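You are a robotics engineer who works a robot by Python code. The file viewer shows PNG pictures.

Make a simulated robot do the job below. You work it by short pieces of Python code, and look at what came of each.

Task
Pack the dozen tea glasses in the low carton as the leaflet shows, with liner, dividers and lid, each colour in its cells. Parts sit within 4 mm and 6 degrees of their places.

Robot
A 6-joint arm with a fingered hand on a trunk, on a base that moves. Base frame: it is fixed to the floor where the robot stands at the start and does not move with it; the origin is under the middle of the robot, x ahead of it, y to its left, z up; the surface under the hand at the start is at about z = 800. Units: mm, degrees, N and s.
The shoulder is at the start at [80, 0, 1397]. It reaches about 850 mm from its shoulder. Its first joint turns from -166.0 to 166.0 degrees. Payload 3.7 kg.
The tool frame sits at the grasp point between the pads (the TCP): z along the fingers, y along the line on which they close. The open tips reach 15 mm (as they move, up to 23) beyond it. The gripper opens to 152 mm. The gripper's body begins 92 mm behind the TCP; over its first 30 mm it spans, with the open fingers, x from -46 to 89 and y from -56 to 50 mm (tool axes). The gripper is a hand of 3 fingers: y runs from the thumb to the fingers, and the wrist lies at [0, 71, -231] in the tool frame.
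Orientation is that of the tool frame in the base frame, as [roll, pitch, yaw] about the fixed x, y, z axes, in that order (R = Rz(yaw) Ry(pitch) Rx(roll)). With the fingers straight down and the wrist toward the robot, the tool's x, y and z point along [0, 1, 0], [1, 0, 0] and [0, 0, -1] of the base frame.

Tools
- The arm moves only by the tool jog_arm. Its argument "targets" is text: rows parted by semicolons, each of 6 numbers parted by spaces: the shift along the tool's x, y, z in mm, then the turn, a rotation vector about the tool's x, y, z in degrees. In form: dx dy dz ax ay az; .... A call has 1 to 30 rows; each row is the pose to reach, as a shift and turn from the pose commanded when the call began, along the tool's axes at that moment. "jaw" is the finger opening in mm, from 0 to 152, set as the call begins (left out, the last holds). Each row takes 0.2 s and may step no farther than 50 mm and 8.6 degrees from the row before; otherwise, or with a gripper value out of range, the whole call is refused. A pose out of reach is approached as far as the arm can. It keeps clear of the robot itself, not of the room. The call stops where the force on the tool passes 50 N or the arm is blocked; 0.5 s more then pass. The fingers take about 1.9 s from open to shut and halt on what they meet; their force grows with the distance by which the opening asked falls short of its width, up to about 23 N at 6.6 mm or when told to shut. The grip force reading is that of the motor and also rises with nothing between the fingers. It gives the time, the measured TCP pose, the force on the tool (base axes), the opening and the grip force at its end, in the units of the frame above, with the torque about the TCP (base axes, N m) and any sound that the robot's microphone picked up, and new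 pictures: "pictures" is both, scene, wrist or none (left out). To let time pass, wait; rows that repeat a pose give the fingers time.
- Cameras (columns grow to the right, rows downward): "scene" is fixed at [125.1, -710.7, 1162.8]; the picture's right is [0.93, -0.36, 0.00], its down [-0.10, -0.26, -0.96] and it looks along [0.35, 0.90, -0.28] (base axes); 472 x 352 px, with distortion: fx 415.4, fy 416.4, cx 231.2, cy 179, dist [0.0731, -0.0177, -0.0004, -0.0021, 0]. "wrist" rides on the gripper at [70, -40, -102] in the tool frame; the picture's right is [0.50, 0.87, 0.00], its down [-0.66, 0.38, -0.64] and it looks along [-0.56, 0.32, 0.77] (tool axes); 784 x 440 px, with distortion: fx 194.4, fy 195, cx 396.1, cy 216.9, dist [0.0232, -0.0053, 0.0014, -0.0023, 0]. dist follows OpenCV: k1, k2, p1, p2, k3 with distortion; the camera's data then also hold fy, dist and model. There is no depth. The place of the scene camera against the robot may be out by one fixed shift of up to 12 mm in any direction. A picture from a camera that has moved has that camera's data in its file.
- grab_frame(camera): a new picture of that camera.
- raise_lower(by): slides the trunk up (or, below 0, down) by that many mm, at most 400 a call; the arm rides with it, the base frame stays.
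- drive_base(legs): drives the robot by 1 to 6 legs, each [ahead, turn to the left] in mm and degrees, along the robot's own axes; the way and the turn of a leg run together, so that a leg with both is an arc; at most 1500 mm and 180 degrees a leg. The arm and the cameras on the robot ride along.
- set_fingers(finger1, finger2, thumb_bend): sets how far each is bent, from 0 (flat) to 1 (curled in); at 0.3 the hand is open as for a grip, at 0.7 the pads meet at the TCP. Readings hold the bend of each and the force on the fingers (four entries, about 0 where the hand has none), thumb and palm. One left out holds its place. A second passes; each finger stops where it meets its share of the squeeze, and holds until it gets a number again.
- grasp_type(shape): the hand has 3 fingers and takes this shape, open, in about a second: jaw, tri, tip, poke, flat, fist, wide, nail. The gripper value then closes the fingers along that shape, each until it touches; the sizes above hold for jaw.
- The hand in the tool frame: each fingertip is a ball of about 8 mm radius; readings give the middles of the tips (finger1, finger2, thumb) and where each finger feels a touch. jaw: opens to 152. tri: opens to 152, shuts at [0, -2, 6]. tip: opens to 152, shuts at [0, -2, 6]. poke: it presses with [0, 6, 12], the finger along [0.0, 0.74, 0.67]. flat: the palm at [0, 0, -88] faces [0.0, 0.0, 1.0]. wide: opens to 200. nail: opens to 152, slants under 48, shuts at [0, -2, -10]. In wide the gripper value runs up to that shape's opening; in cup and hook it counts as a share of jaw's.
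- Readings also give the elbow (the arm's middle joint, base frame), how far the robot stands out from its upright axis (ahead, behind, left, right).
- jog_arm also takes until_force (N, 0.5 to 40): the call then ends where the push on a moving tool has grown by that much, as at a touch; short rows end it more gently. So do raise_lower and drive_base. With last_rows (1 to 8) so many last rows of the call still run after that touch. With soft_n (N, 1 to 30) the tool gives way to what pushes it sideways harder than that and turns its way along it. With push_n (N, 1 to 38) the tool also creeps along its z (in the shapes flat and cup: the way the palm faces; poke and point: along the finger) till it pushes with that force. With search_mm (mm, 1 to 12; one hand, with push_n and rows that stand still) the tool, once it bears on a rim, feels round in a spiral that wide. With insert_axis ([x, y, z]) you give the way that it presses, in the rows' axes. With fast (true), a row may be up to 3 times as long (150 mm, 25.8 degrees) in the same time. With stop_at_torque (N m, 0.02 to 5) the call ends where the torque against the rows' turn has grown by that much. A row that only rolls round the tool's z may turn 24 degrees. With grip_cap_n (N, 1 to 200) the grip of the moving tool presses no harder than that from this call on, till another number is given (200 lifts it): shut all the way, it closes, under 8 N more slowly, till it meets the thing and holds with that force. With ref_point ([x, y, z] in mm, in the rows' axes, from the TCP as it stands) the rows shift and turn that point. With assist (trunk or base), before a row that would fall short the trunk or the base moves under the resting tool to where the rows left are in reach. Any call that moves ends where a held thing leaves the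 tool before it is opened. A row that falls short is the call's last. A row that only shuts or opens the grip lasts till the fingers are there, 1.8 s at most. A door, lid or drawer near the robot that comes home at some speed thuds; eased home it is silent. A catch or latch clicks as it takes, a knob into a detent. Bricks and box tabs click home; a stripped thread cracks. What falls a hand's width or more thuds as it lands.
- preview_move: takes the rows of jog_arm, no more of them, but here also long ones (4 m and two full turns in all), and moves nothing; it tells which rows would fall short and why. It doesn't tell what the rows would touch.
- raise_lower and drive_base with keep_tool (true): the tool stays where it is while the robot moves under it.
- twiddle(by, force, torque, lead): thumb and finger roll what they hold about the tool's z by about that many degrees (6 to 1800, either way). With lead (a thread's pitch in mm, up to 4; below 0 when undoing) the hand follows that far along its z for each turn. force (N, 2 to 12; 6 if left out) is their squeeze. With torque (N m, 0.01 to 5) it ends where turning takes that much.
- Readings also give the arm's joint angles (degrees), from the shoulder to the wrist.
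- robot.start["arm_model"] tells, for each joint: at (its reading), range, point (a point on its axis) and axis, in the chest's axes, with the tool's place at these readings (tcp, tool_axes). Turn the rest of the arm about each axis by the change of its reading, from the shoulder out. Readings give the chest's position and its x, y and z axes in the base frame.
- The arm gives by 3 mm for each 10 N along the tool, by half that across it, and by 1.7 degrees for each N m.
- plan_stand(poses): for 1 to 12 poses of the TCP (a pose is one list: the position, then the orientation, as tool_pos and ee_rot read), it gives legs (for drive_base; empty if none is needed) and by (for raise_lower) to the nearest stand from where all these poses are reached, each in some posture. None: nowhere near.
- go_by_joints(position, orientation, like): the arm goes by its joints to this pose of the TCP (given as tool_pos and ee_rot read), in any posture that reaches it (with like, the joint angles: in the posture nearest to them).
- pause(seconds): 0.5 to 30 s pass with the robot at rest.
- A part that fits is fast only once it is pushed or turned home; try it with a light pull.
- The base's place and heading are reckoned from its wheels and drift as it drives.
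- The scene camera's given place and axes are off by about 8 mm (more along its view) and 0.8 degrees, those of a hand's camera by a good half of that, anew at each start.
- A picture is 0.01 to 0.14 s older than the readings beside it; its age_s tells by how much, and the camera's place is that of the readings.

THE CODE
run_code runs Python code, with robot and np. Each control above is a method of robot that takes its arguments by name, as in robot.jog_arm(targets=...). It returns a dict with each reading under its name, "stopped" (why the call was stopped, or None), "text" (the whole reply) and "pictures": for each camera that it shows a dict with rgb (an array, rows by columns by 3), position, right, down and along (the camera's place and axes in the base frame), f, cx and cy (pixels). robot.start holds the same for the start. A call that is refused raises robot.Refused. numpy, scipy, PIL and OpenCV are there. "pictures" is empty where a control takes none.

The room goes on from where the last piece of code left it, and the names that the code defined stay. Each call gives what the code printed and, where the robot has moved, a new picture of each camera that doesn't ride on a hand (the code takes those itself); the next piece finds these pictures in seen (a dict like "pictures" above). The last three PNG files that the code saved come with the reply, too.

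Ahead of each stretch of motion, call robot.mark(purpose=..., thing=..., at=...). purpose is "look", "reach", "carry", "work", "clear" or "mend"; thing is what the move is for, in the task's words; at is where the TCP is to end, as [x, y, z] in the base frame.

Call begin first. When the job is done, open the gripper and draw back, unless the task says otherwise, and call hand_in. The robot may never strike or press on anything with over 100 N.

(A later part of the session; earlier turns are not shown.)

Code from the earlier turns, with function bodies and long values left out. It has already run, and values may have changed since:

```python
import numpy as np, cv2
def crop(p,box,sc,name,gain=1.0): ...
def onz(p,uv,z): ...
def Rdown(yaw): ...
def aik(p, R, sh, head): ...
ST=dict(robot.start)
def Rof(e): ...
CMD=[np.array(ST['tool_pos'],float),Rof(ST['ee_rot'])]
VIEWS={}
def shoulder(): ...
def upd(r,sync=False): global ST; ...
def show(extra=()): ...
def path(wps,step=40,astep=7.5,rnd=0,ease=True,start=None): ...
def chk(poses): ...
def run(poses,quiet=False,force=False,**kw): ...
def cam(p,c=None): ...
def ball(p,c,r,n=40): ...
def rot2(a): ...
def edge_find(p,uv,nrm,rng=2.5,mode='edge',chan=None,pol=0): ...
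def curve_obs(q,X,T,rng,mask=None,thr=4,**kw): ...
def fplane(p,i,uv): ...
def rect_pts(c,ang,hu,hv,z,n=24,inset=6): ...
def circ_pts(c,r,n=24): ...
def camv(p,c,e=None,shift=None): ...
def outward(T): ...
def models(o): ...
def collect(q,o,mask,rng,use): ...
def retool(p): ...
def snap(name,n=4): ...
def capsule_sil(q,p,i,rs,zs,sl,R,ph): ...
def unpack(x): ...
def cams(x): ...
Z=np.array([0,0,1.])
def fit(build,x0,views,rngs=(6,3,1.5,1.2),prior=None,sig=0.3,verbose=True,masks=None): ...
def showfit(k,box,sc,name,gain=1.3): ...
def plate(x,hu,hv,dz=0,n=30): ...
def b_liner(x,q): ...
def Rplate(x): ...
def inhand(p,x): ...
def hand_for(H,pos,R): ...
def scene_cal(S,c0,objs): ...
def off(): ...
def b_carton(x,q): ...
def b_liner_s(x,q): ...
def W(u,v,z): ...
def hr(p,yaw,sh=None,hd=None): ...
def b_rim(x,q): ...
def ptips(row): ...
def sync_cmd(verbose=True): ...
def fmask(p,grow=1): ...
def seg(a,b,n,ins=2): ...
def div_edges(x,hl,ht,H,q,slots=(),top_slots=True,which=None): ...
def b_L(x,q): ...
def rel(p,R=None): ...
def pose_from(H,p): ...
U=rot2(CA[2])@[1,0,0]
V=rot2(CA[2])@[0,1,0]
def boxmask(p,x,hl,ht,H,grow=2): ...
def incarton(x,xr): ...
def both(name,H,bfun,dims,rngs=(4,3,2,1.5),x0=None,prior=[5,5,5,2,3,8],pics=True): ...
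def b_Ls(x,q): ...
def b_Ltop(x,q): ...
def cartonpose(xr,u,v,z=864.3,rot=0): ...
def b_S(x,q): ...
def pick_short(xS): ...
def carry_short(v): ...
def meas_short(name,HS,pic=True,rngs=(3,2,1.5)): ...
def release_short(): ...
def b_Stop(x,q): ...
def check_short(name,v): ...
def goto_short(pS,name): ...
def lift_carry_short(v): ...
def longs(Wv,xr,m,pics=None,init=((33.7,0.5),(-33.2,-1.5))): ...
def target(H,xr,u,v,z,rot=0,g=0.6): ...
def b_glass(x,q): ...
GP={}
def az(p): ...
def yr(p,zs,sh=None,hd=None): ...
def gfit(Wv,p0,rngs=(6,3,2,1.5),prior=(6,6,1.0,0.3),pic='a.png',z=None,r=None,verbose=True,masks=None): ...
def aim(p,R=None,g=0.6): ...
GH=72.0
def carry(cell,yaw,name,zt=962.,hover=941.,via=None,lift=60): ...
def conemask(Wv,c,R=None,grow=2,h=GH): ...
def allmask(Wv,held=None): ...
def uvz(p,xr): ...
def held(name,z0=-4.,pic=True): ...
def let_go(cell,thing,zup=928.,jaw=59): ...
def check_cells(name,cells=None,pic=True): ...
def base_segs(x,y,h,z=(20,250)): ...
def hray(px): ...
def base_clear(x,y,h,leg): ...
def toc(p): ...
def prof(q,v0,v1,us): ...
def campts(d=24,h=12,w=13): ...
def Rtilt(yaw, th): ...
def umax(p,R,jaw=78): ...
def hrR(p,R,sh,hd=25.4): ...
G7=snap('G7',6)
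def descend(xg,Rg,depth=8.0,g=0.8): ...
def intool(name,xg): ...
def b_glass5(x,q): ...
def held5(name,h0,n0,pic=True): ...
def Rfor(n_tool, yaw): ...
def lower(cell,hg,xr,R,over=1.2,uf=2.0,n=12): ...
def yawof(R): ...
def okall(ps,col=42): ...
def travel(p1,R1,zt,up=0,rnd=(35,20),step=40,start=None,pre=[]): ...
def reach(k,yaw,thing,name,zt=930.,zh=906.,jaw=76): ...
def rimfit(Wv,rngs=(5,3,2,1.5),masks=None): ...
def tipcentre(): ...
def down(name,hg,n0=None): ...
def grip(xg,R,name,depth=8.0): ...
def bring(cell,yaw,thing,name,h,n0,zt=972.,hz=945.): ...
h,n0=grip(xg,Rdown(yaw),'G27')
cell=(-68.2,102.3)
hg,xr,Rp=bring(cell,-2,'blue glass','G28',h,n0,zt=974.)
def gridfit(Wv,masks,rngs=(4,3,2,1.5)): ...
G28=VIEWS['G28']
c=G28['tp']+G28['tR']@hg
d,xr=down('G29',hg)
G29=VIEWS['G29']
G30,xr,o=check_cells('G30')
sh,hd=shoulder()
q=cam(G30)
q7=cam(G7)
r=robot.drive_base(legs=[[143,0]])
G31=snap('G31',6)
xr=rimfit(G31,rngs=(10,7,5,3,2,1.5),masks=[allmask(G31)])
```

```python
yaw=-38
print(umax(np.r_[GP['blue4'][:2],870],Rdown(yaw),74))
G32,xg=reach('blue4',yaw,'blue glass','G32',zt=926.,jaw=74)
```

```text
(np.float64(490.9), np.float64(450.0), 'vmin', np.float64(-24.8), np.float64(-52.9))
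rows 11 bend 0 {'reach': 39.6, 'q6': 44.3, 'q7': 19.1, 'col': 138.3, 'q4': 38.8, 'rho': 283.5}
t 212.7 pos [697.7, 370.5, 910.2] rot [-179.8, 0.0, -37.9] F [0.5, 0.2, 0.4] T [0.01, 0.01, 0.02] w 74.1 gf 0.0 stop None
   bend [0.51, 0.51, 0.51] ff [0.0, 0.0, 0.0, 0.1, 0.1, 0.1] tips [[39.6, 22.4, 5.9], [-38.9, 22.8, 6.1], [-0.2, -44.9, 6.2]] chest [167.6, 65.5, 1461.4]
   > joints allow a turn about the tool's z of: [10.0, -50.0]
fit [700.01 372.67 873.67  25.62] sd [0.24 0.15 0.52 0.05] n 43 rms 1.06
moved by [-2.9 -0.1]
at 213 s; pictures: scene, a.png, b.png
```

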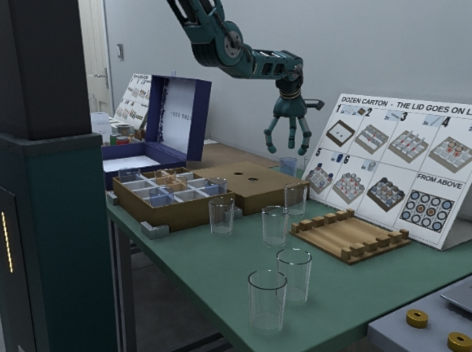

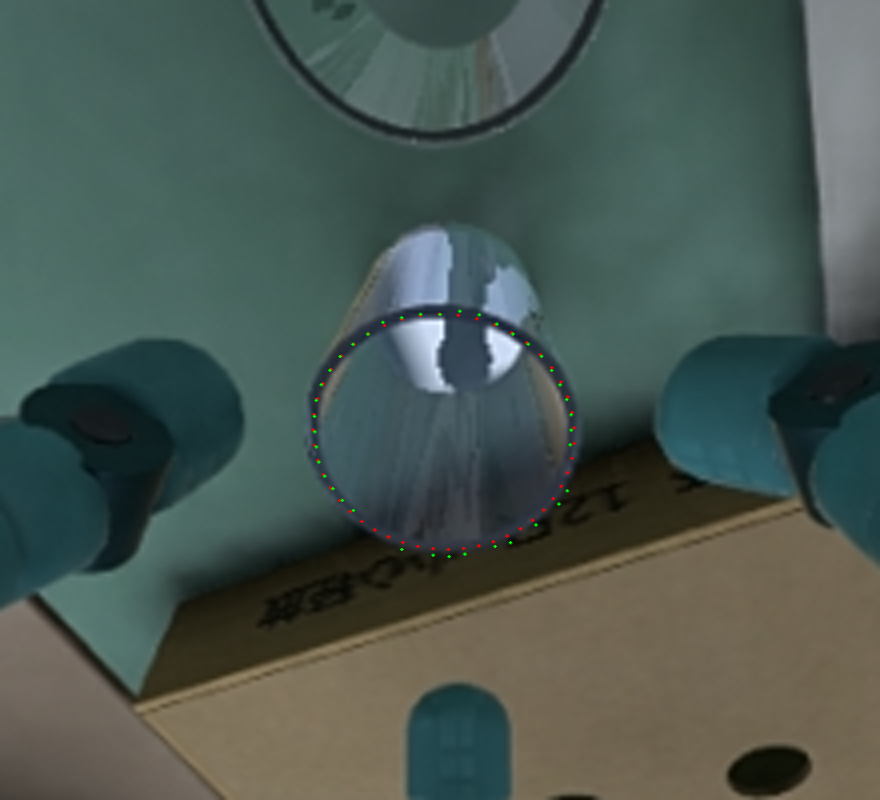

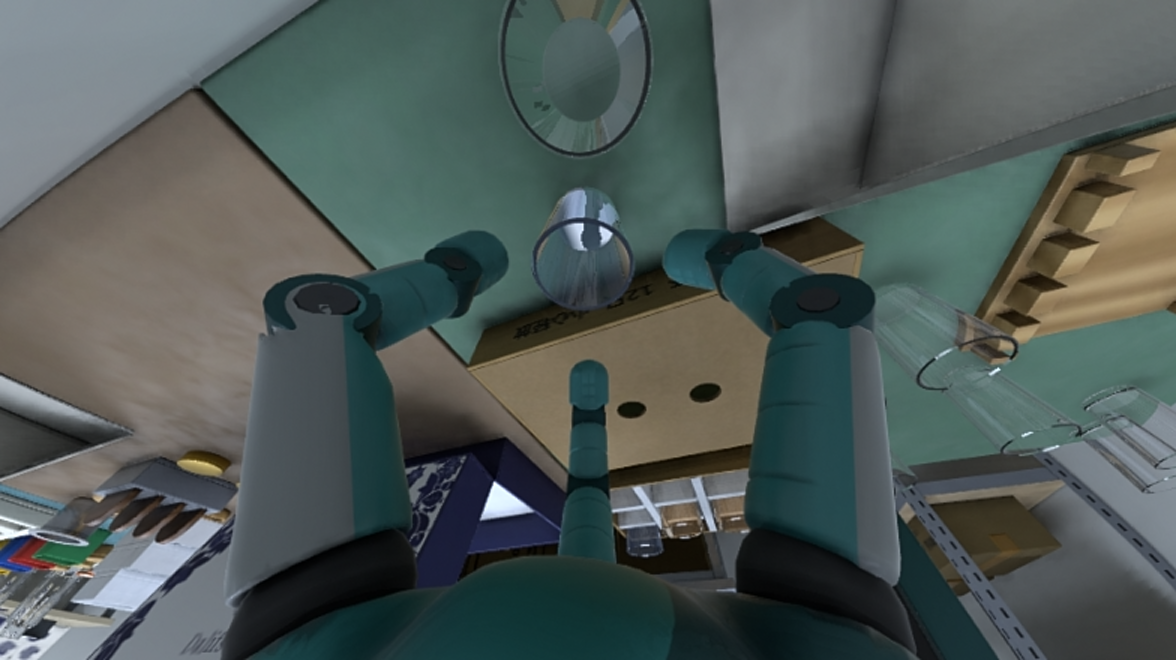

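```python
CMD[0]=np.array(ST['tool_pos'],float)
xg=np.array([700.6,372.6,873.]); print(chk([(np.r_[xg[:2],869],Rdown(yaw))]))
xc6=gfit(G32,GP['clear6'],prior=(6,6,0.5,0.05),pic=None); print('clear6',toc(xc6))
h,n0=grip(xg,Rdown(yaw),'G33')
cell=(68.2,102.3)
hg,xr,Rp=bring(cell,-4,'blue glass','G34',h,n0,zt=958.)
```

```text
{'reach': 13.8, 'q6': 75.6, 'q7': 31.0, 'col': 348.2, 'q4': 36.2, 'rho': 470.3}
fit [777.41 362.27 872.14  25.55] sd [0.11 0.08 0.36 0.05] n 37 rms 0.56
clear6 [461.9  -6.9]
t 214.1 pos [702.0, 372.7, 870.9] rot [-179.8, 0.0, -37.9] F [-0.6, 0.5, -0.3] T [0.01, 0.01, -0.01] w 74.1 gf 0.1 stop None
   bend [0.51, 0.51, 0.51] ff [0.0, 0.0, 0.1, 0.0, 0.1, 0.1] tips [[39.6, 22.4, 5.9], [-38.9, 22.8, 6.1], [-0.2, -44.9, 6.2]] chest [168.1, 65.6, 1461.4]
   > joints allow a turn about the tool's z of: [10.0, -20.0]
rim [703.7 371.4 878.3] in tool [ 2.19 -0.05 -7.44]
Traceback (most recent call last):
  File "code127", line 4, in <module>
    h,n0=grip(xg,Rdown(yaw),'G33')
         ~~~~^^^^^^^^^^^^^^^^^^^^^
  File "code118", line 4, in grip
    if np.hypot(*h[:2])>3.5 or not(-7<h[2]<0.5): raise RuntimeError('off centre: '+str(h))
                                                 ^^^^^^^^^^^^^^^^^^^^^^^^^^^^^^^^^^^^^^^^^
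RuntimeError: off centre: [ 2.19 -0.05 -7.44]
at 214 s; pictures: scene, a.png
```

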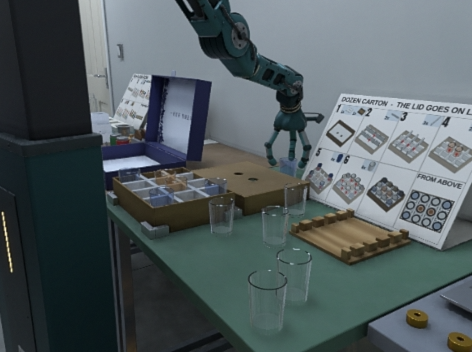

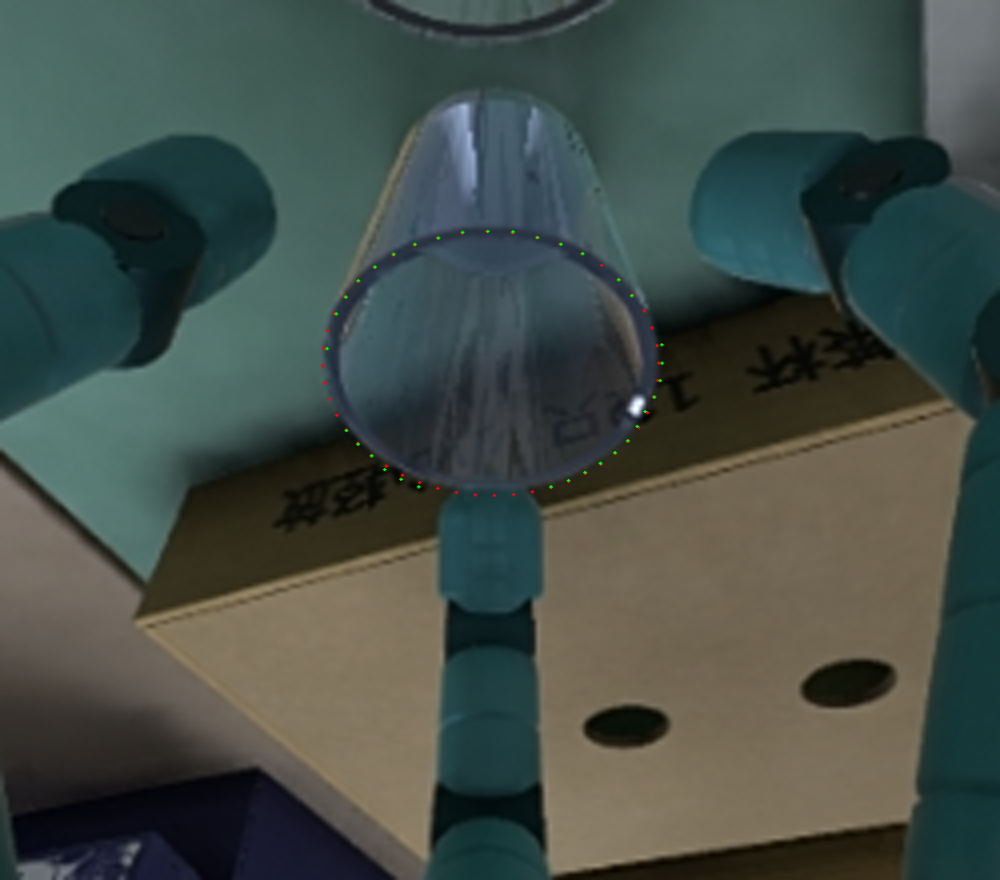

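```python
run([(CMD[0].copy(),CMD[1])],jaw=40,grip_cap_n=8)
assert min(ST['finger forces'][i] for i in (0,1,4))>1.0 and 46<ST['width']<54
h=np.r_[tipcentre(),ST['tool_pos'][2]-872.7]; n0=Rof(ST['ee_rot']).T@Z
cell=(68.2,102.3)
hg,xr,Rp=bring(cell,-4,'blue glass','G34',h,n0,zt=958.)
```

```text
t 215.1 pos [702.3, 372.1, 870.6] rot [-179.8, 0.0, -37.9] F [0.1, 0.0, -0.1] T [0.0, 0.0, 0.02] w 51.6 gf 8.5 stop None
   bend [0.58, 0.57, 0.57] ff [5.1, 4.9, 0.0, 0.0, 4.8, 0.0] tips [[28.0, 15.2, 4.9], [-29.3, 16.6, 5.1], [0.0, -32.4, 4.8]] chest [168.1, 65.6, 1461.4]
   > mean force: [-0.05, 0.02, 0.15]
   > touch: [[22.4, 11.9, 5.6], [-24.1, 12.8, 4.4], [0.0, -25.5, 5.6]]
   > joints allow a turn about the tool's z of: [10.0, -20.0]
rows 14 bend 0 {'reach': 20.1, 'q6': 37.7, 'q7': 17.2, 'col': 111.6, 'q4': 27.9, 'rho': 248.2}
t 218.4 pos [372.0, 387.1, 940.6] rot [-179.6, -0.2, -4.2] F [-0.1, 1.1, -1.8] T [-0.01, 0.02, -0.01] w 51.6 gf 8.2 stop None
   bend [0.58, 0.57, 0.57] ff [5.3, 5.1, 0.0, 0.0, 5.2, 0.1] tips [[28.0, 15.2, 4.9], [-27.9, 16.3, 5.4], [0.0, -32.4, 4.8]] chest [168.7, 65.7, 1462.4]
   > touch: [[22.6, 11.5, 5.0], [-24.2, 12.9, 4.8], [-0.1, -26.2, 5.4]]
   > joints allow a turn about the tool's z of: [10.0, -70.0]
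fit [324.15 271.46  12.26 863.13] sd [0.05 0.06 0.02 0.14] n 172 rms 0.69
rim in carton [ 70.67 103.   943.57]
in tool [-0.65  0.02 -2.1 ] off [2.47 0.7 ]
at 218 s; pictures: scene, a.png
```

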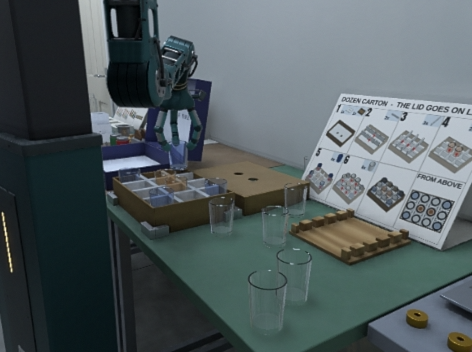

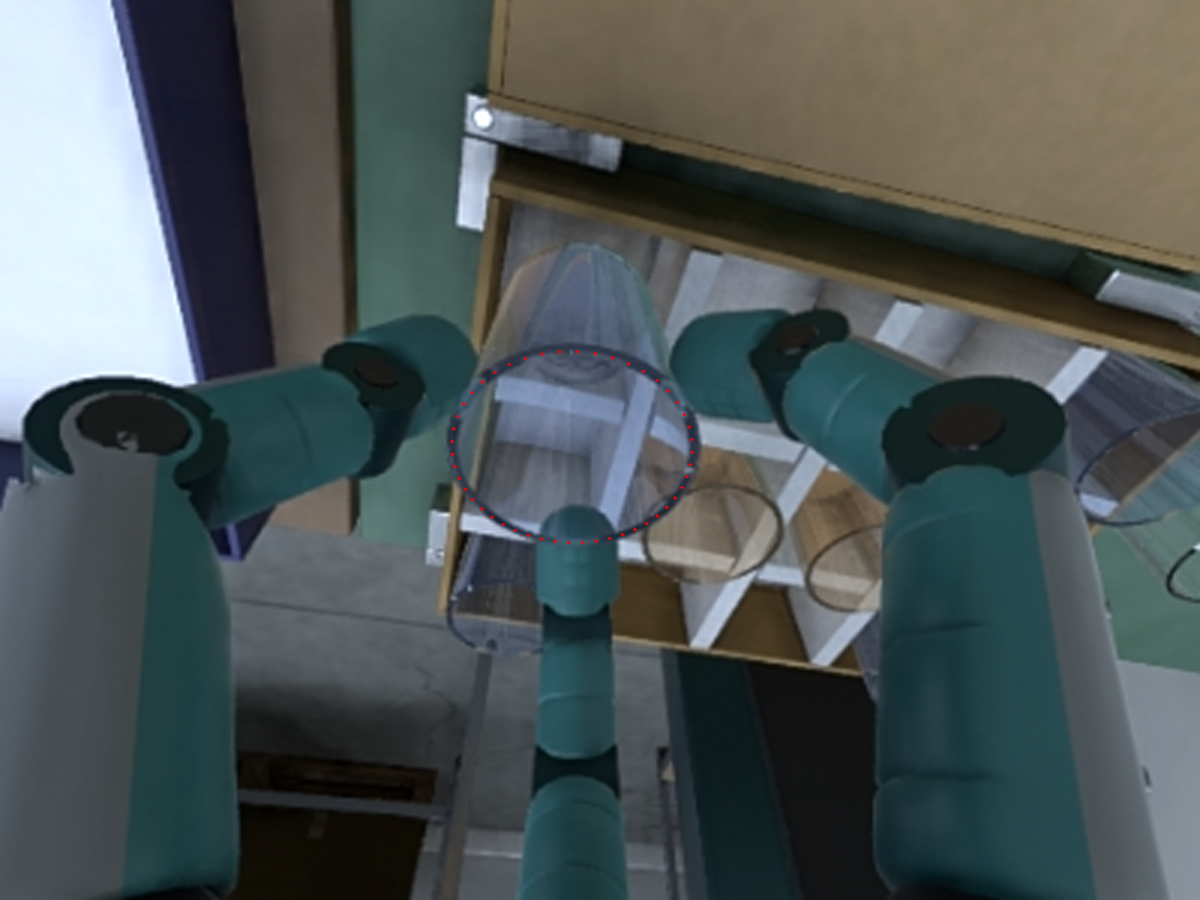

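```python
def lower(cell,hg,xr,R,over=1.0,uf=2.0,n=12,bias=(-0.5,0)):
    top=cartonpose(xr,cell[0]+bias[0],cell[1]+bias[1],814.2+GH)[:3]
    p,Rc_=aim(top-R@hg,R,g=0.8); z0=CMD[0][2]; zs=list(np.linspace(z0,p[2]-over,n+1)[1:])
    ps=[(np.r_[CMD[0][:2]+(p[:2]-CMD[0][:2])*min(1,(i+1)/2),z],Rc_) for i,z in enumerate(zs)]
    return run(ps,until_force=uf)
lower(cell,hg,xr,Rp)
d,xr=down('G35',hg); print('off',d[:2]-cell)
```

```text
t 221.6 pos [370.3, 385.3, 883.7] rot [-179.6, -0.2, -4.2] F [0.2, -1.4, -0.1] T [-0.03, 0.01, 0.01] w 51.2 gf 8.2 stop stopped in row 12: the force on the tool changed by as much as was asked; the commanded pose now lies on the row's line, as far along as the tool got
   bend [0.58, 0.57, 0.57] ff [5.6, 5.7, 0.0, 0.0, 5.5, 0.0] tips [[28.0, 15.2, 4.9], [-27.9, 16.3, 5.4], [0.0, -32.4, 4.8]] chest [168.2, 65.5, 1462.4]
   > touch: [[22.6, 12.5, 4.9], [-24.4, 11.5, 4.7], [0.0, -25.5, 5.3]]
   > joints allow a turn about the tool's z of: [10.0, -90.0]
   > stopped in row 12: the force on the tool changed by as much as was asked; the commanded pose now lies on the row's line, as far along as the tool got
fit [324.16 271.19  12.22 863.13] sd [0.05 0.04 0.03 0.07] n 188 rms 0.79
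rim in carton [ 68.61 101.91 886.66]
off [ 0.41 -0.39]
at 222 s; pictures: scene, a.png
```

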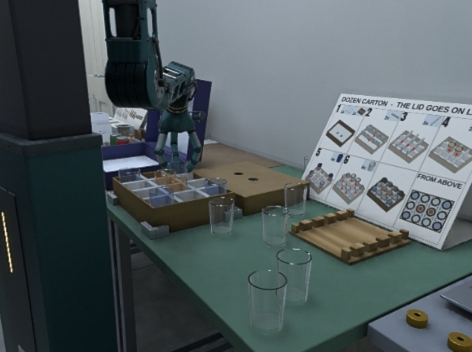

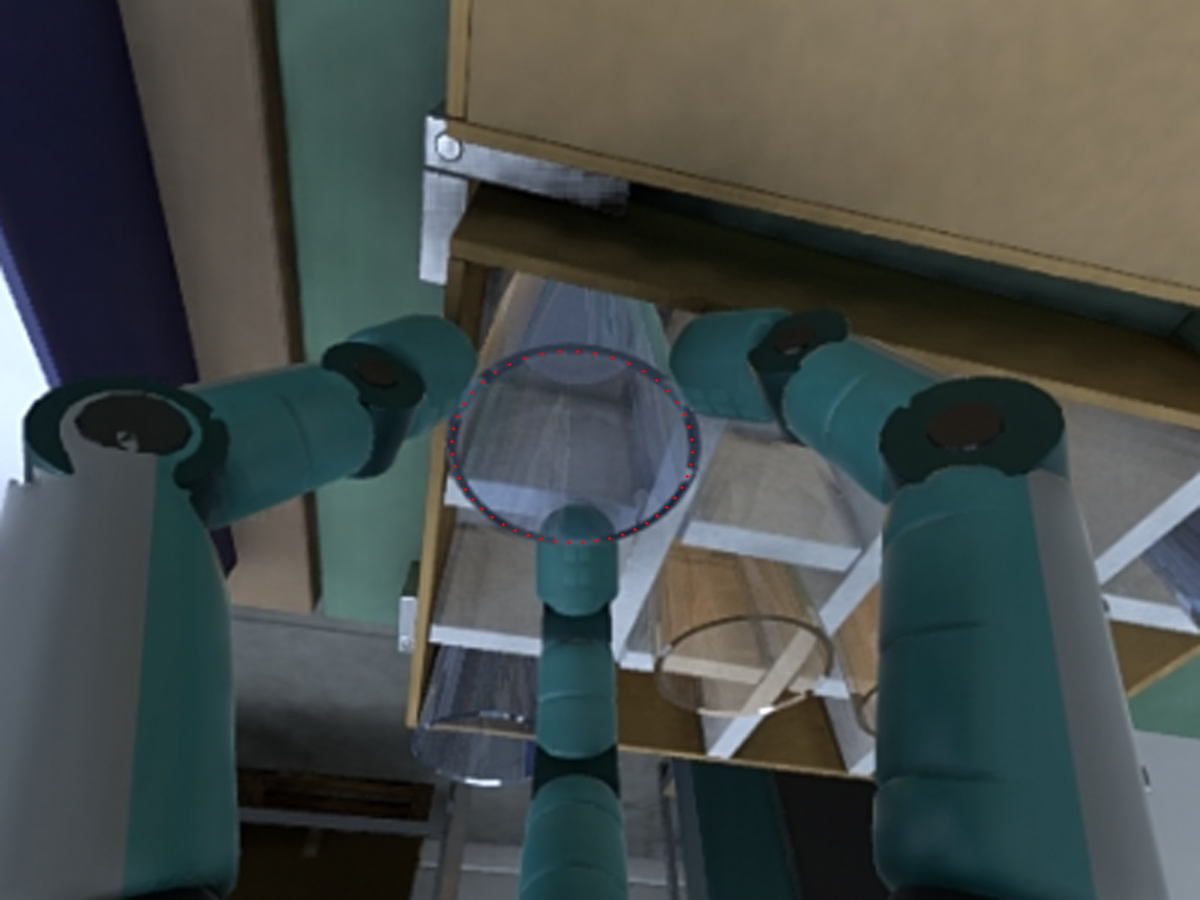

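```python
let_go(cell,'blue glass')
G36,xr,o=check_cells('G36')
sh,hd=shoulder(); g6=W(462.8,-7.3,871.)
for y in (-56,-54,-52,-50,-48):
    print(y,[(th,hrR(g6,Rtilt(y,th),sh,hd),[float(a) for a in np.array(umax(g6,Rtilt(y,th),64))[[0,1,3,4]]]) for th in (12,13)], aik(g6,Rtilt(y,13),np.r_[sh[:2],1415],hd)[1]['q7'].round(1))
shB=np.array([109.6,37.2,1461.])
for y in (20,27,32): print(y,[aik(W(68.2,-34.1,z),Rtilt(y,13),shB,25.4)[1] for z in (884,974)])
```

```text
t 223.8 pos [369.5, 385.5, 927.5] rot [-179.6, -0.1, -4.1] F [0.3, 1.2, -0.7] T [0.01, 0.01, 0.01] w 57.1 gf 0.0 stop None
   bend [0.54, 0.55, 0.55] ff [0.1, 0.1, 0.1, 0.0, 0.1, 0.0] tips [[33.5, 18.6, 7.2], [-33.4, 18.7, 5.9], [1.0, -36.8, 6.1]] chest [168.3, 65.5, 1462.4]
   > joints allow a turn about the tool's z of: [10.0, -80.0]
fit [325.15 271.6   12.33 863.05] sd [0.05 0.04 0.02 0.12] n 204 rms 0.65
(0, -34.1) off [-0.3 -0.3] z 886.5 n 19
(0, 34.1) off [2.2 0.8] z 886.3 n 44
(-68.2, -102.3) off [-0.  0.] z 886.5 n 0
(68.2, -102.3) off [1.2 1. ] z 886.4 n 37
(-68.2, 102.3) off [1.8 0.2] z 886.4 n 18
(68.2, 102.3) off [ 0.4 -0.8] z 886.1 n 48
-56 [(12, None, [528.2, 522.0, -61.8, -70.2]), (13, None, [526.3, 521.8, -60.4, -70.1])] -5.6
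-54 [(12, (1100, 1275), [529.6, 521.2, -59.9, -70.5]), (13, (1100, 1265), [527.7, 521.0, -58.5, -70.4])] -0.8
-52 [(12, (1100, 1425), [530.9, 520.4, -57.9, -70.8]), (13, (1100, 1425), [528.9, 520.2, -56.5, -70.6])] 3.9
-50 [(12, (1100, 1425), [532.1, 519.5, -55.8, -70.9]), (13, (1100, 1425), [530.1, 519.3, -54.5, -70.8])] 8.6
-48 [(12, (1100, 1425), [533.3, 518.6, -53.7, -71.1]), (13, (1100, 1430), [531.2, 518.3, -52.5, -70.9])] 13.2
20 [{'reach': np.float64(137.70934057246922), 'q6': np.float64(31.768951822184775), 'q7': np.float64(86.31235004850657), 'col': np.float64(157.47531659175775), 'q4': np.float64(53.98115140816945), 'rho': np.float64(300.965219838311)}, {'reach': np.float64(202.64225814609176), 'q6': np.float64(18.310930148470106), 'q7': np.float64(72.19674414491226), 'col': np.float64(166.09962277472943), 'q4': np.float64(35.95708458358037), 'rho': np.float64(300.965219838311)}]
27 [{'reach': np.float64(129.93943607760497), 'q6': np.float64(26.222466860210574), 'q7': np.float64(91.95034299908434), 'col': np.float64(169.4822014652835), 'q4': np.float64(56.35615607130403), 'rho': np.float64(312.9462687277581)}, {'reach': np.float64(193.6504034513183), 'q6': np.float64(13.184024026772903), 'q7': np.float64(77.46292936356053), 'col': np.float64(177.50417230036086), 'q4': np.float64(38.297549698954384), 'rho': np.float64(312.9462687277581)}]
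32 [{'reach': np.float64(124.05342642818744), 'q6': np.float64(22.423745004369522), 'q7': np.float64(95.84842669250048), 'col': np.float64(178.4296500788796), 'q4': np.float64(58.19643172868672), 'rho': np.float64(321.8503984956989)}, {'reach': np.float64(186.87116004430925), 'q6': np.float64(9.590577279433205), 'q7': np.float64(81.10461428231508), 'col': np.float64(185.92026168102888), 'q4': np.float64(40.090008845408846), 'rho': np.float64(321.8503984956989)}]
at 224 s; pictures: scene, b.png
```

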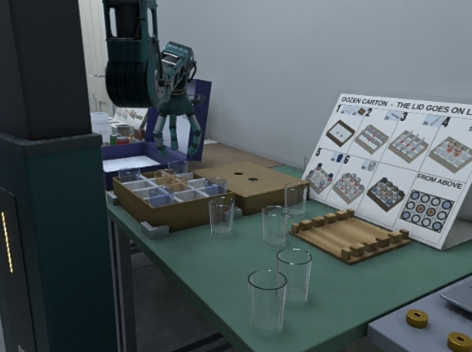

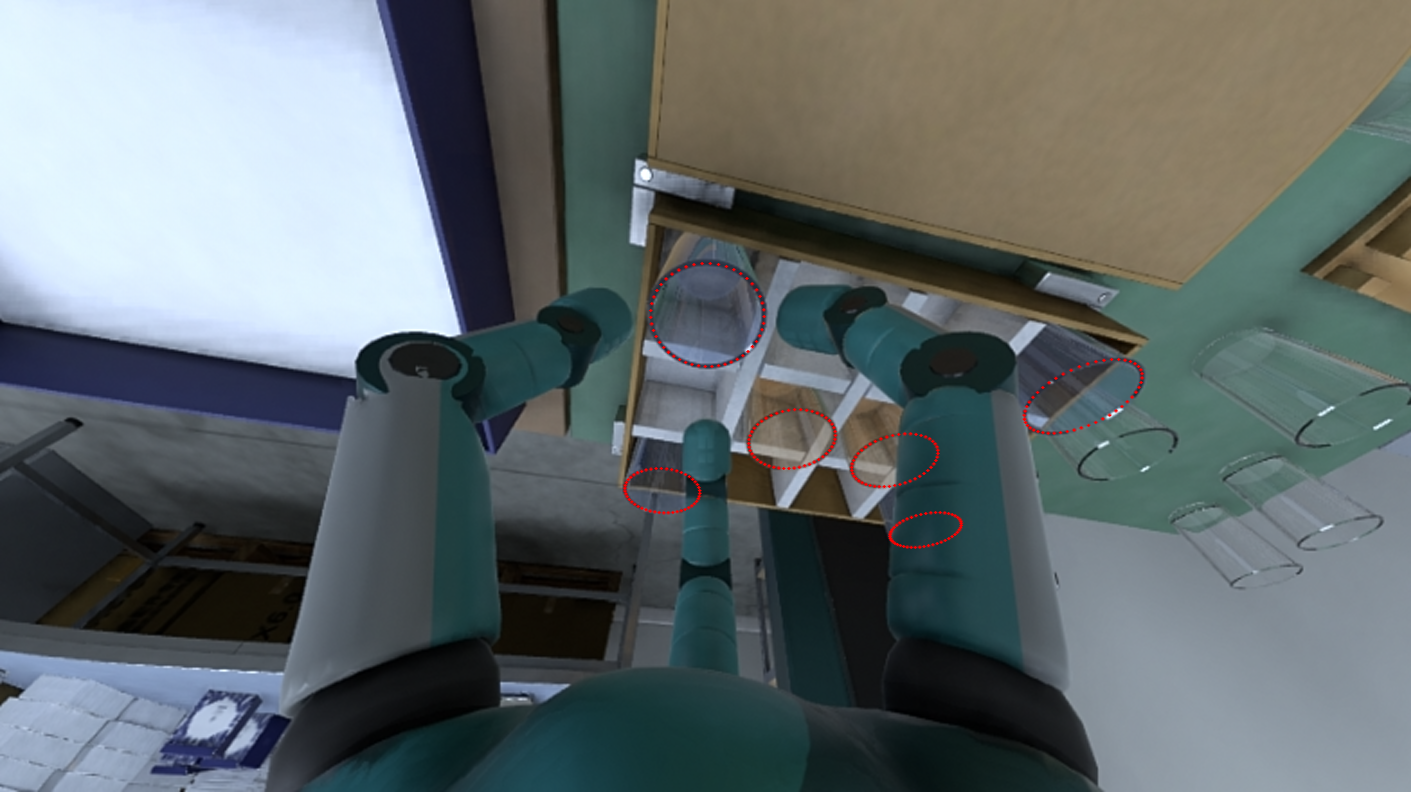

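```python
Rg=Rtilt(-50,13); g=W(452.,3.,953.)
ps=path([(W(300,62,945.),Rtilt(-34,8)),(g,Rg)],step=40,rnd=60)
print(len(ps),okall(ps),[umax(p,R,64) for p,R in ps[-4:]])
robot.mark(purpose='reach',thing='clear glass',at=list(map(float,g6)))
run(ps,jaw=65)
G37=snap('G37',6); crop(G37,(0,0,784,440),1.8,'b.png',1.3)
xg=gfit(G37,g6+2*Z,prior=(6,6,0.6,0.05)); print(toc(xg), 'hand',toc(ST['tool_pos']),umax(np.array(ST['tool_pos']),Rof(ST['ee_rot']),65))
```

```text
12 (True, {'reach': 38.7, 'q6': 45.6, 'q7': 6.1, 'col': 114.2, 'q4': 33.7, 'rho': 254.2}) [(np.float64(457.5), np.float64(434.6), 'vmin', np.float64(-10.8), np.float64(-33.6)), (np.float64(488.5), np.float64(471.6), 'vmin', np.float64(-27.7), np.float64(-47.1)), (np.float64(510.1), np.float64(497.4), 'vmin', np.float64(-39.3), np.float64(-56.5)), (np.float64(519.3), np.float64(508.5), 'vmin', np.float64(-44.2), np.float64(-60.5))]
t 226.6 pos [763.9, 371.9, 953.0] rot [-173.7, -11.3, -50.3] F [-0.2, -0.3, -0.7] T [-0.01, 0.04, -0.04] w 63.8 gf 0.0 stop None
   bend [0.53, 0.53, 0.53] ff [0.0, 0.0, 0.0, 0.0, 0.1, 0.0] tips [[36.0, 20.6, 7.5], [-35.0, 20.6, 6.1], [-0.1, -40.1, 6.3]] chest [168.3, 65.6, 1462.4]
   > joints allow a turn about the tool's z of: [0.0, -60.0]
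fit [778.21 362.29 872.47  25.57] sd [0.14 0.13 0.47 0.05] n 52 rms 0.32
[462.7  -7. ] hand [450.7   5.4] (np.float64(518.7), np.float64(507.6), 'vmin', np.float64(-41.1), np.float64(-58.6))
at 227 s; pictures: scene, b.png, a.png
```

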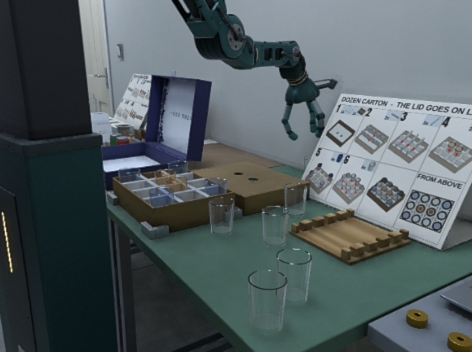

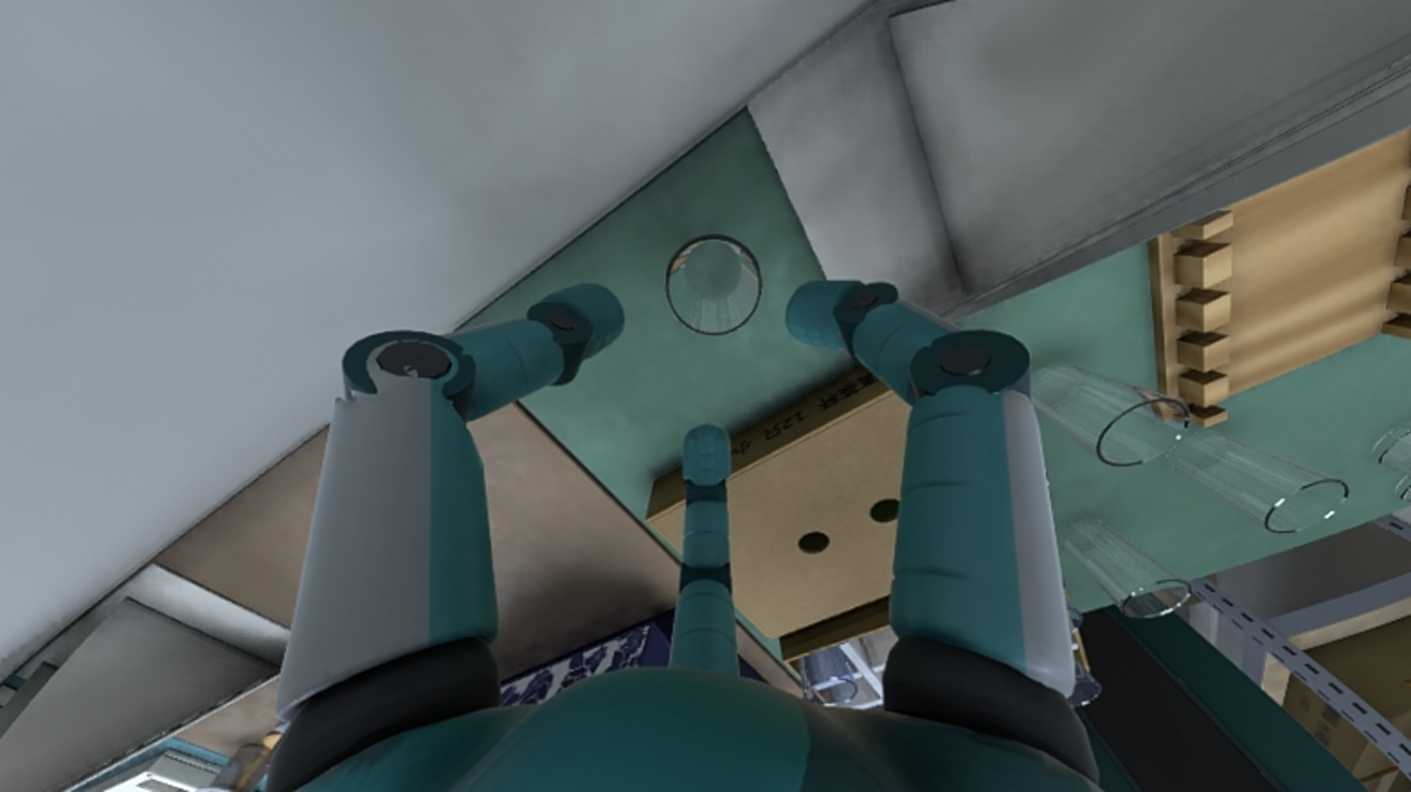

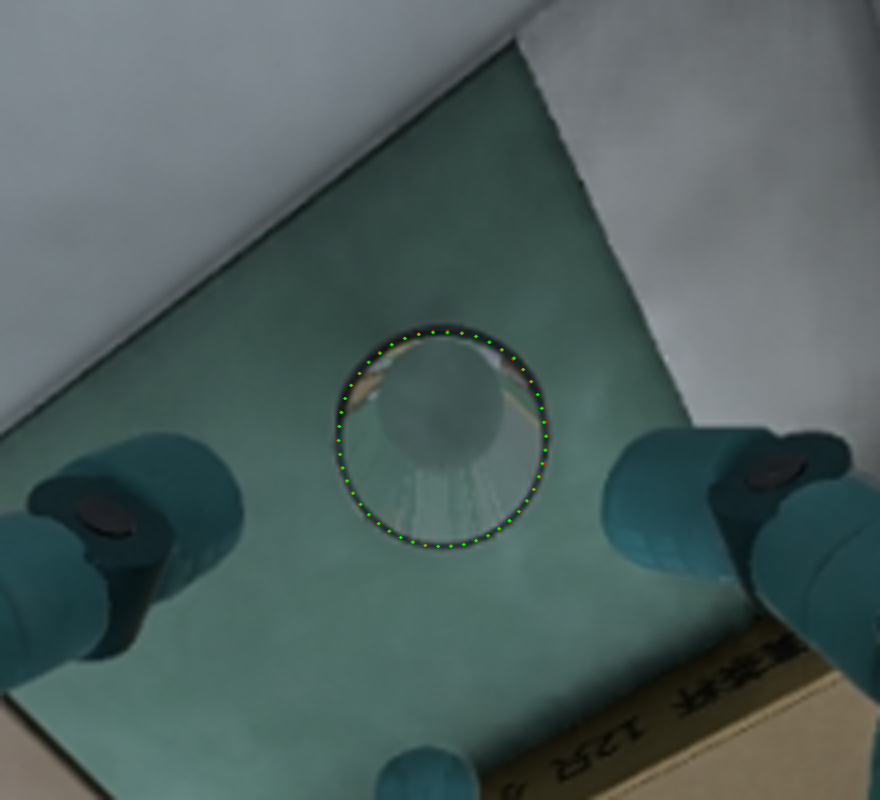

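```python
q=cam(G37); print('edge',toc(onz(q,np.array([747,106])/1.8,801)),toc(onz(q,np.array([457,328])/1.8,801)),toc(onz(q,np.array([825,275])/1.8,801)))
r=robot.raise_lower(by=-46); upd(r,sync=True); show()
G38=snap('G38',6); xg=gfit(G38,xg,prior=(6,6,0.6,0.05)); print(toc(xg))
ptip=np.array([xg[0],xg[1],xg[2]-8.6])-0.8*U; pt=ptip-Rg@[0,0,6.]; print(pt,umax(pt,Rg,65))
pc,Rc_=aim(pt,Rg,g=1.0); p0=CMD[0].copy()
ps=path([(np.r_[pc[:2],p0[2]-11],Rc_),(pc,Rc_)],step=6,rnd=6); print(len(ps),okall(ps))
run(ps,until_force=3)
G39,x,h=intool('G39',xg)
```

```text
edge [529.9 -74.5] [529.8 182.5] [414.9 -74.9]
t 227.7 pos [763.7, 371.2, 905.7] rot [-173.6, -11.4, -50.2] F [-1.1, -0.1, -0.4] T [-0.01, 0.02, 0.01] w 63.8 gf 0.1 stop None
   bend [0.53, 0.53, 0.53] ff [0.1, 0.1, 0.0, 0.0, 0.0, 0.0] tips [[36.0, 20.6, 7.5], [-35.0, 20.6, 6.1], [-0.1, -40.1, 6.3]] chest [168.2, 67.1, 1415.9]
fit [777.33 361.41 870.42  25.52] sd [0.13 0.1  0.39 0.05] n 52 rms 0.69
[461.6  -7.7]
[775.28 361.7  867.67] (np.float64(527.0), np.float64(516.6), 'vmin', np.float64(-54.2), np.float64(-71.0))
10 (True, {'reach': 14.6, 'q6': 72.7, 'q7': 6.8, 'col': 344.5, 'q4': 36.9, 'rho': 486.7})
t 230.2 pos [775.9, 361.5, 867.8] rot [-173.2, -11.2, -50.8] F [0.3, -0.3, -0.1] T [-0.04, -0.01, 0.0] w 63.8 gf 0.2 stop None
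   bend [0.53, 0.53, 0.53] ff [0.1, 0.0, 0.0, 0.0, 0.0, 0.0] tips [[36.0, 20.6, 7.5], [-35.0, 20.6, 6.1], [-0.1, -40.1, 6.3]] chest [168.4, 67.3, 1416.0]
   > joints allow a turn about the tool's z of: [0.0, -30.0]
rim [777.3 362.2 871. ] in tool [ 0.92 -1.86 -2.84]
at 230 s; pictures: scene, a.png
```

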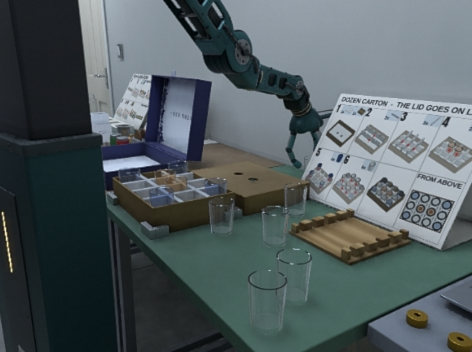

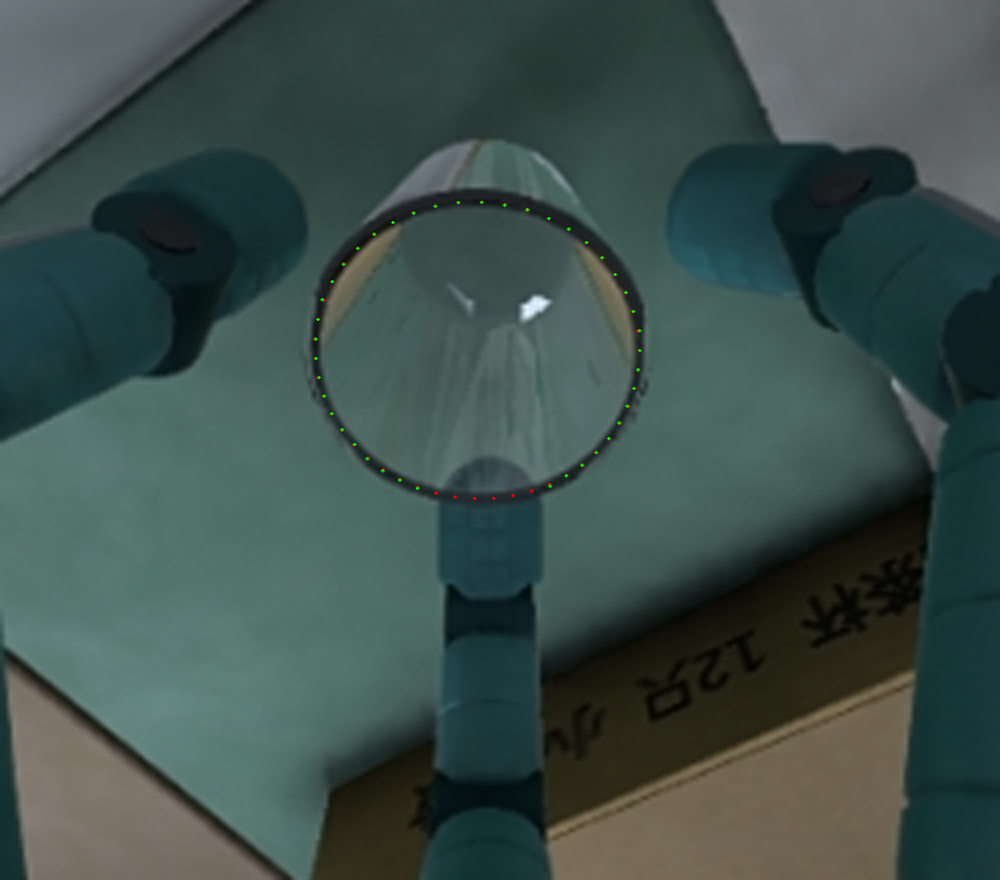

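```python
run([(CMD[0].copy(),CMD[1])],jaw=40,grip_cap_n=8)
assert min(ST['finger forces'][i] for i in (0,1,4))>1.0 and 45<ST['width']<54
G40,x,h=intool('G40',x); n0=G40['tR'].T@Z; print(np.degrees(n0[:2]),tipcentre())
x5=fit(b_glass5,np.r_[x[:3],0,0],[G40],rngs=(2,1.5),prior=[3,3,3,5,5],sig=0.6)
```

```text
t 231.0 pos [775.6, 361.5, 866.9] rot [-173.3, -11.1, -50.8] F [0.1, -0.5, 0.1] T [-0.01, 0.02, 0.0] w 50.9 gf 8.0 stop None
   bend [0.57, 0.57, 0.57] ff [4.7, 4.4, 0.1, 0.0, 4.3, 0.0] tips [[28.3, 15.3, 6.4], [-29.4, 16.6, 6.5], [-0.1, -32.0, 6.4]] chest [168.6, 67.4, 1415.9]
   > mean force: [-0.17, 0.08, 0.08]
   > touch: [[23.5, 12.5, 4.8], [-23.4, 13.5, 6.0], [0.2, -26.2, 3.6]]
   > joints allow a turn about the tool's z of: [0.0, -30.0]
rim [775.2 361.5 870.7] in tool [ 0.45 -0.13 -3.81]
[11.03 -6.56] [-0.89  0.65]
fit [775.12 361.56 870.55   0.09   0.41] sd [0.2  0.15 0.48 0.97 1.01] n 39 rms 0.23
at 231 s; pictures: scene, a.png
```

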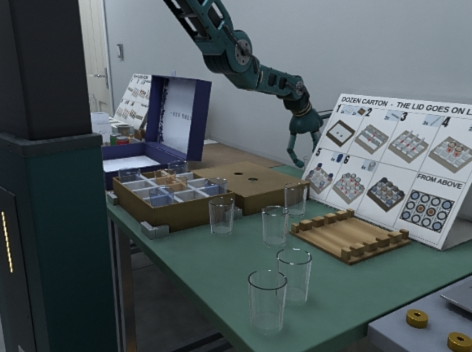

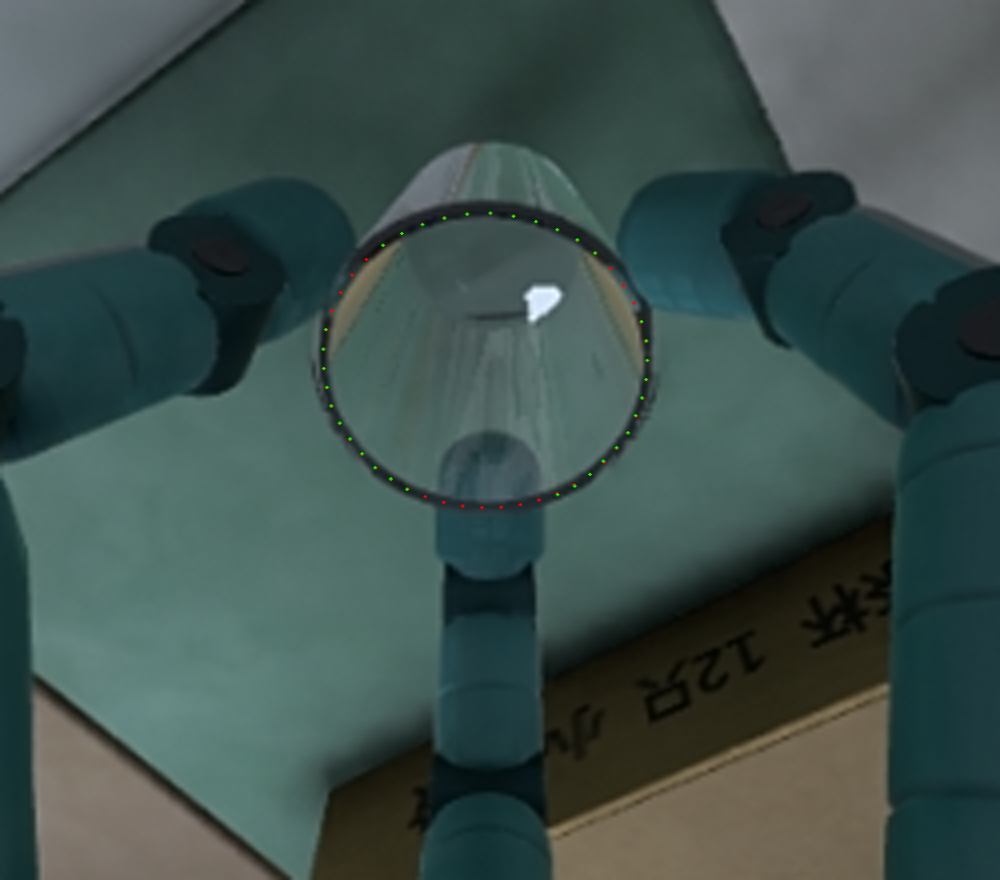

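```python
cell=(68.2,-34.1); hg=h.copy(); Rp=Rfor(n0,27); c=W(cell[0],cell[1],945.)-Rp@hg
robot.mark(purpose='carry',thing='clear glass',at=list(map(float,c-59*Z)))
p0=CMD[0].copy(); R1=Rfor(n0,-47)
ps=[(p0+6*Z-0.5*U+0.5*V,CMD[1])]+path([(p0+26*Z-10*U+12*V,CMD[1]),(p0+56*Z-30*U+18*V,R1)],step=25,rnd=10,start=(p0+6*Z,CMD[1])); print(okall(ps))
run(ps)
r=robot.raise_lower(by=46); upd(r,sync=True); show()
assert 45<ST['width']<54
r=robot.drive_base(legs=[[-143,0]]); upd(r,sync=True); show(); print(ST['robot x, y, heading'])
G41,h2,n2=held5('G41',hg,n0)
```

```text
(True, {'reach': 18.7, 'q6': 64.6, 'q7': 7.0, 'col': 320.9, 'q4': 40.2, 'rho': 465.8})
t 232.5 pos [743.0, 373.0, 923.7] rot [-173.1, -10.9, -47.8] F [-0.5, 0.1, -1.2] T [-0.02, 0.0, -0.01] w 51.1 gf 7.9 stop None
   bend [0.58, 0.57, 0.57] ff [5.6, 5.4, 0.1, 0.0, 5.5, 0.0] tips [[27.8, 16.4, 5.0], [-28.3, 16.4, 4.6], [-0.4, -32.8, 4.1]] chest [168.6, 67.4, 1415.9]
   > touch: [[22.8, 12.7, 3.8], [-23.6, 13.4, 5.4], [-0.5, -26.0, 4.4]]
   > joints allow a turn about the tool's z of: [0.0, -90.0]
t 233.6 pos [742.0, 372.5, 967.0] rot [-173.1, -10.8, -47.8] F [-0.3, -0.1, -0.8] T [0.0, -0.01, -0.02] w 51.5 gf 8.0 stop None
   bend [0.58, 0.57, 0.57] ff [5.6, 5.3, 0.0, 0.0, 5.3, 0.1] tips [[27.8, 16.4, 5.0], [-28.3, 16.4, 4.6], [-0.4, -32.8, 4.1]] chest [169.7, 67.6, 1461.3]
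   > touch: [[22.3, 12.3, 4.1], [-24.5, 13.0, 5.9], [-0.7, -25.8, 4.1]]
t 235.6 pos [611.2, 308.6, 969.8] rot [-173.1, -10.9, -47.9] F [-0.2, 0.6, -0.3] T [0.02, -0.01, -0.03] w 51.2 gf 8.0 stop None
   bend [0.58, 0.57, 0.57] ff [5.7, 5.4, 0.0, 0.0, 5.3, 0.0] tips [[27.7, 15.7, 6.1], [-28.3, 16.4, 4.6], [-0.4, -32.8, 4.1]] chest [36.4, 1.8, 1461.7]
   > touch: [[23.1, 12.9, 4.8], [-23.0, 12.9, 6.0], [-0.1, -25.7, 3.9]]
[35.5, 2.8, 25.4]
rim [610.6 308.7 973.8   0.1  -0.3] in tool [ 0.26 -0.13 -3.99] axis in tool (deg) [10.71 -6.44]
at 236 s; pictures: scene, a.png
```

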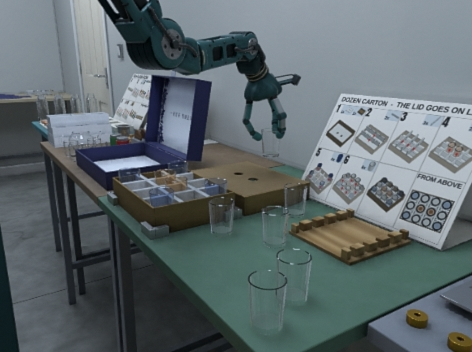

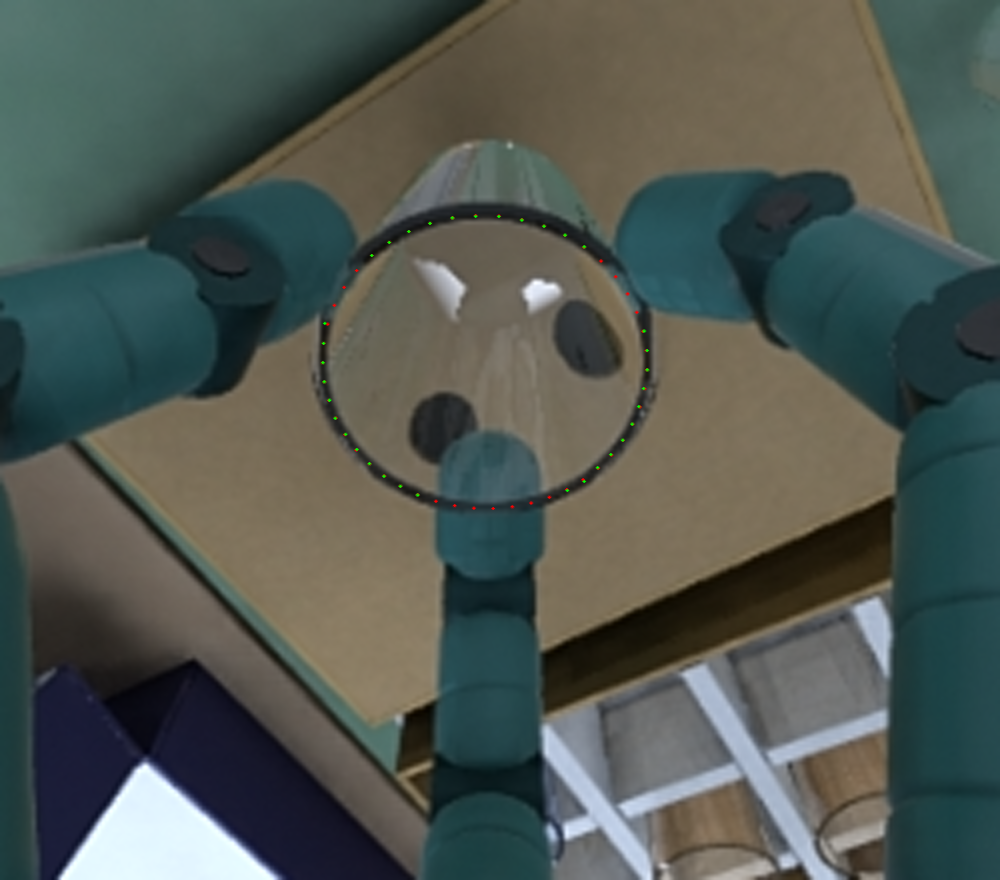

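```python
hg=np.array([0.35,-0.13,-3.9]); c=W(cell[0],cell[1],945.)-Rp@hg
ps=path([(c+14*Z+6*U,Rfor(n0,26)),(c,Rp)],step=40,rnd=14); print(len(ps),okall(ps))
run(ps)
G42,h2,n2=held5('G42',hg,n0)
cg=G42['tp']+G42['tR']@h2
xr=rimfit(G42,rngs=(8,5,3,2,1.5),masks=[allmask(G42,cg)]); showfit(0,(100,0,700,400),2.4,'b.png')
print('rim',uvz(cg,xr),'base',uvz(G42['tp']+G42['tR']@(h2-GH*n0),xr))
```

```text
12 (True, {'reach': 74.3, 'q6': 17.2, 'q7': 13.8, 'col': 173.2, 'q4': 43.6, 'rho': 315.2})
t 238.5 pos [397.2, 255.9, 940.9] rot [-173.0, -11.1, 26.4] F [0.6, 0.1, 0.2] T [-0.05, -0.01, -0.04] w 51.1 gf 8.2 stop None
   bend [0.57, 0.57, 0.57] ff [5.0, 5.6, 0.0, 0.1, 5.3, 0.0] tips [[27.7, 15.7, 6.1], [-28.3, 16.4, 4.6], [-0.4, -32.8, 4.1]] chest [36.8, 1.9, 1461.7]
   > touch: [[22.4, 12.8, 5.3], [-22.4, 13.3, 6.5], [0.1, -26.0, 4.2]]
   > joints allow a turn about the tool's z of: [70.0, -30.0]
rim [397.2 255.3 944.7   0.5   0.4] in tool [ 0.45  0.03 -3.8 ] axis in tool (deg) [11.18 -6.17]
fit [323.08 271.72  12.31 863.99] sd [0.05 0.07 0.03 0.11] n 161 rms 0.82
rim [ 68.89 -31.8  944.69] base [ 68.8  -31.44 872.69]
at 238 s; pictures: scene, a.png, b.png
```

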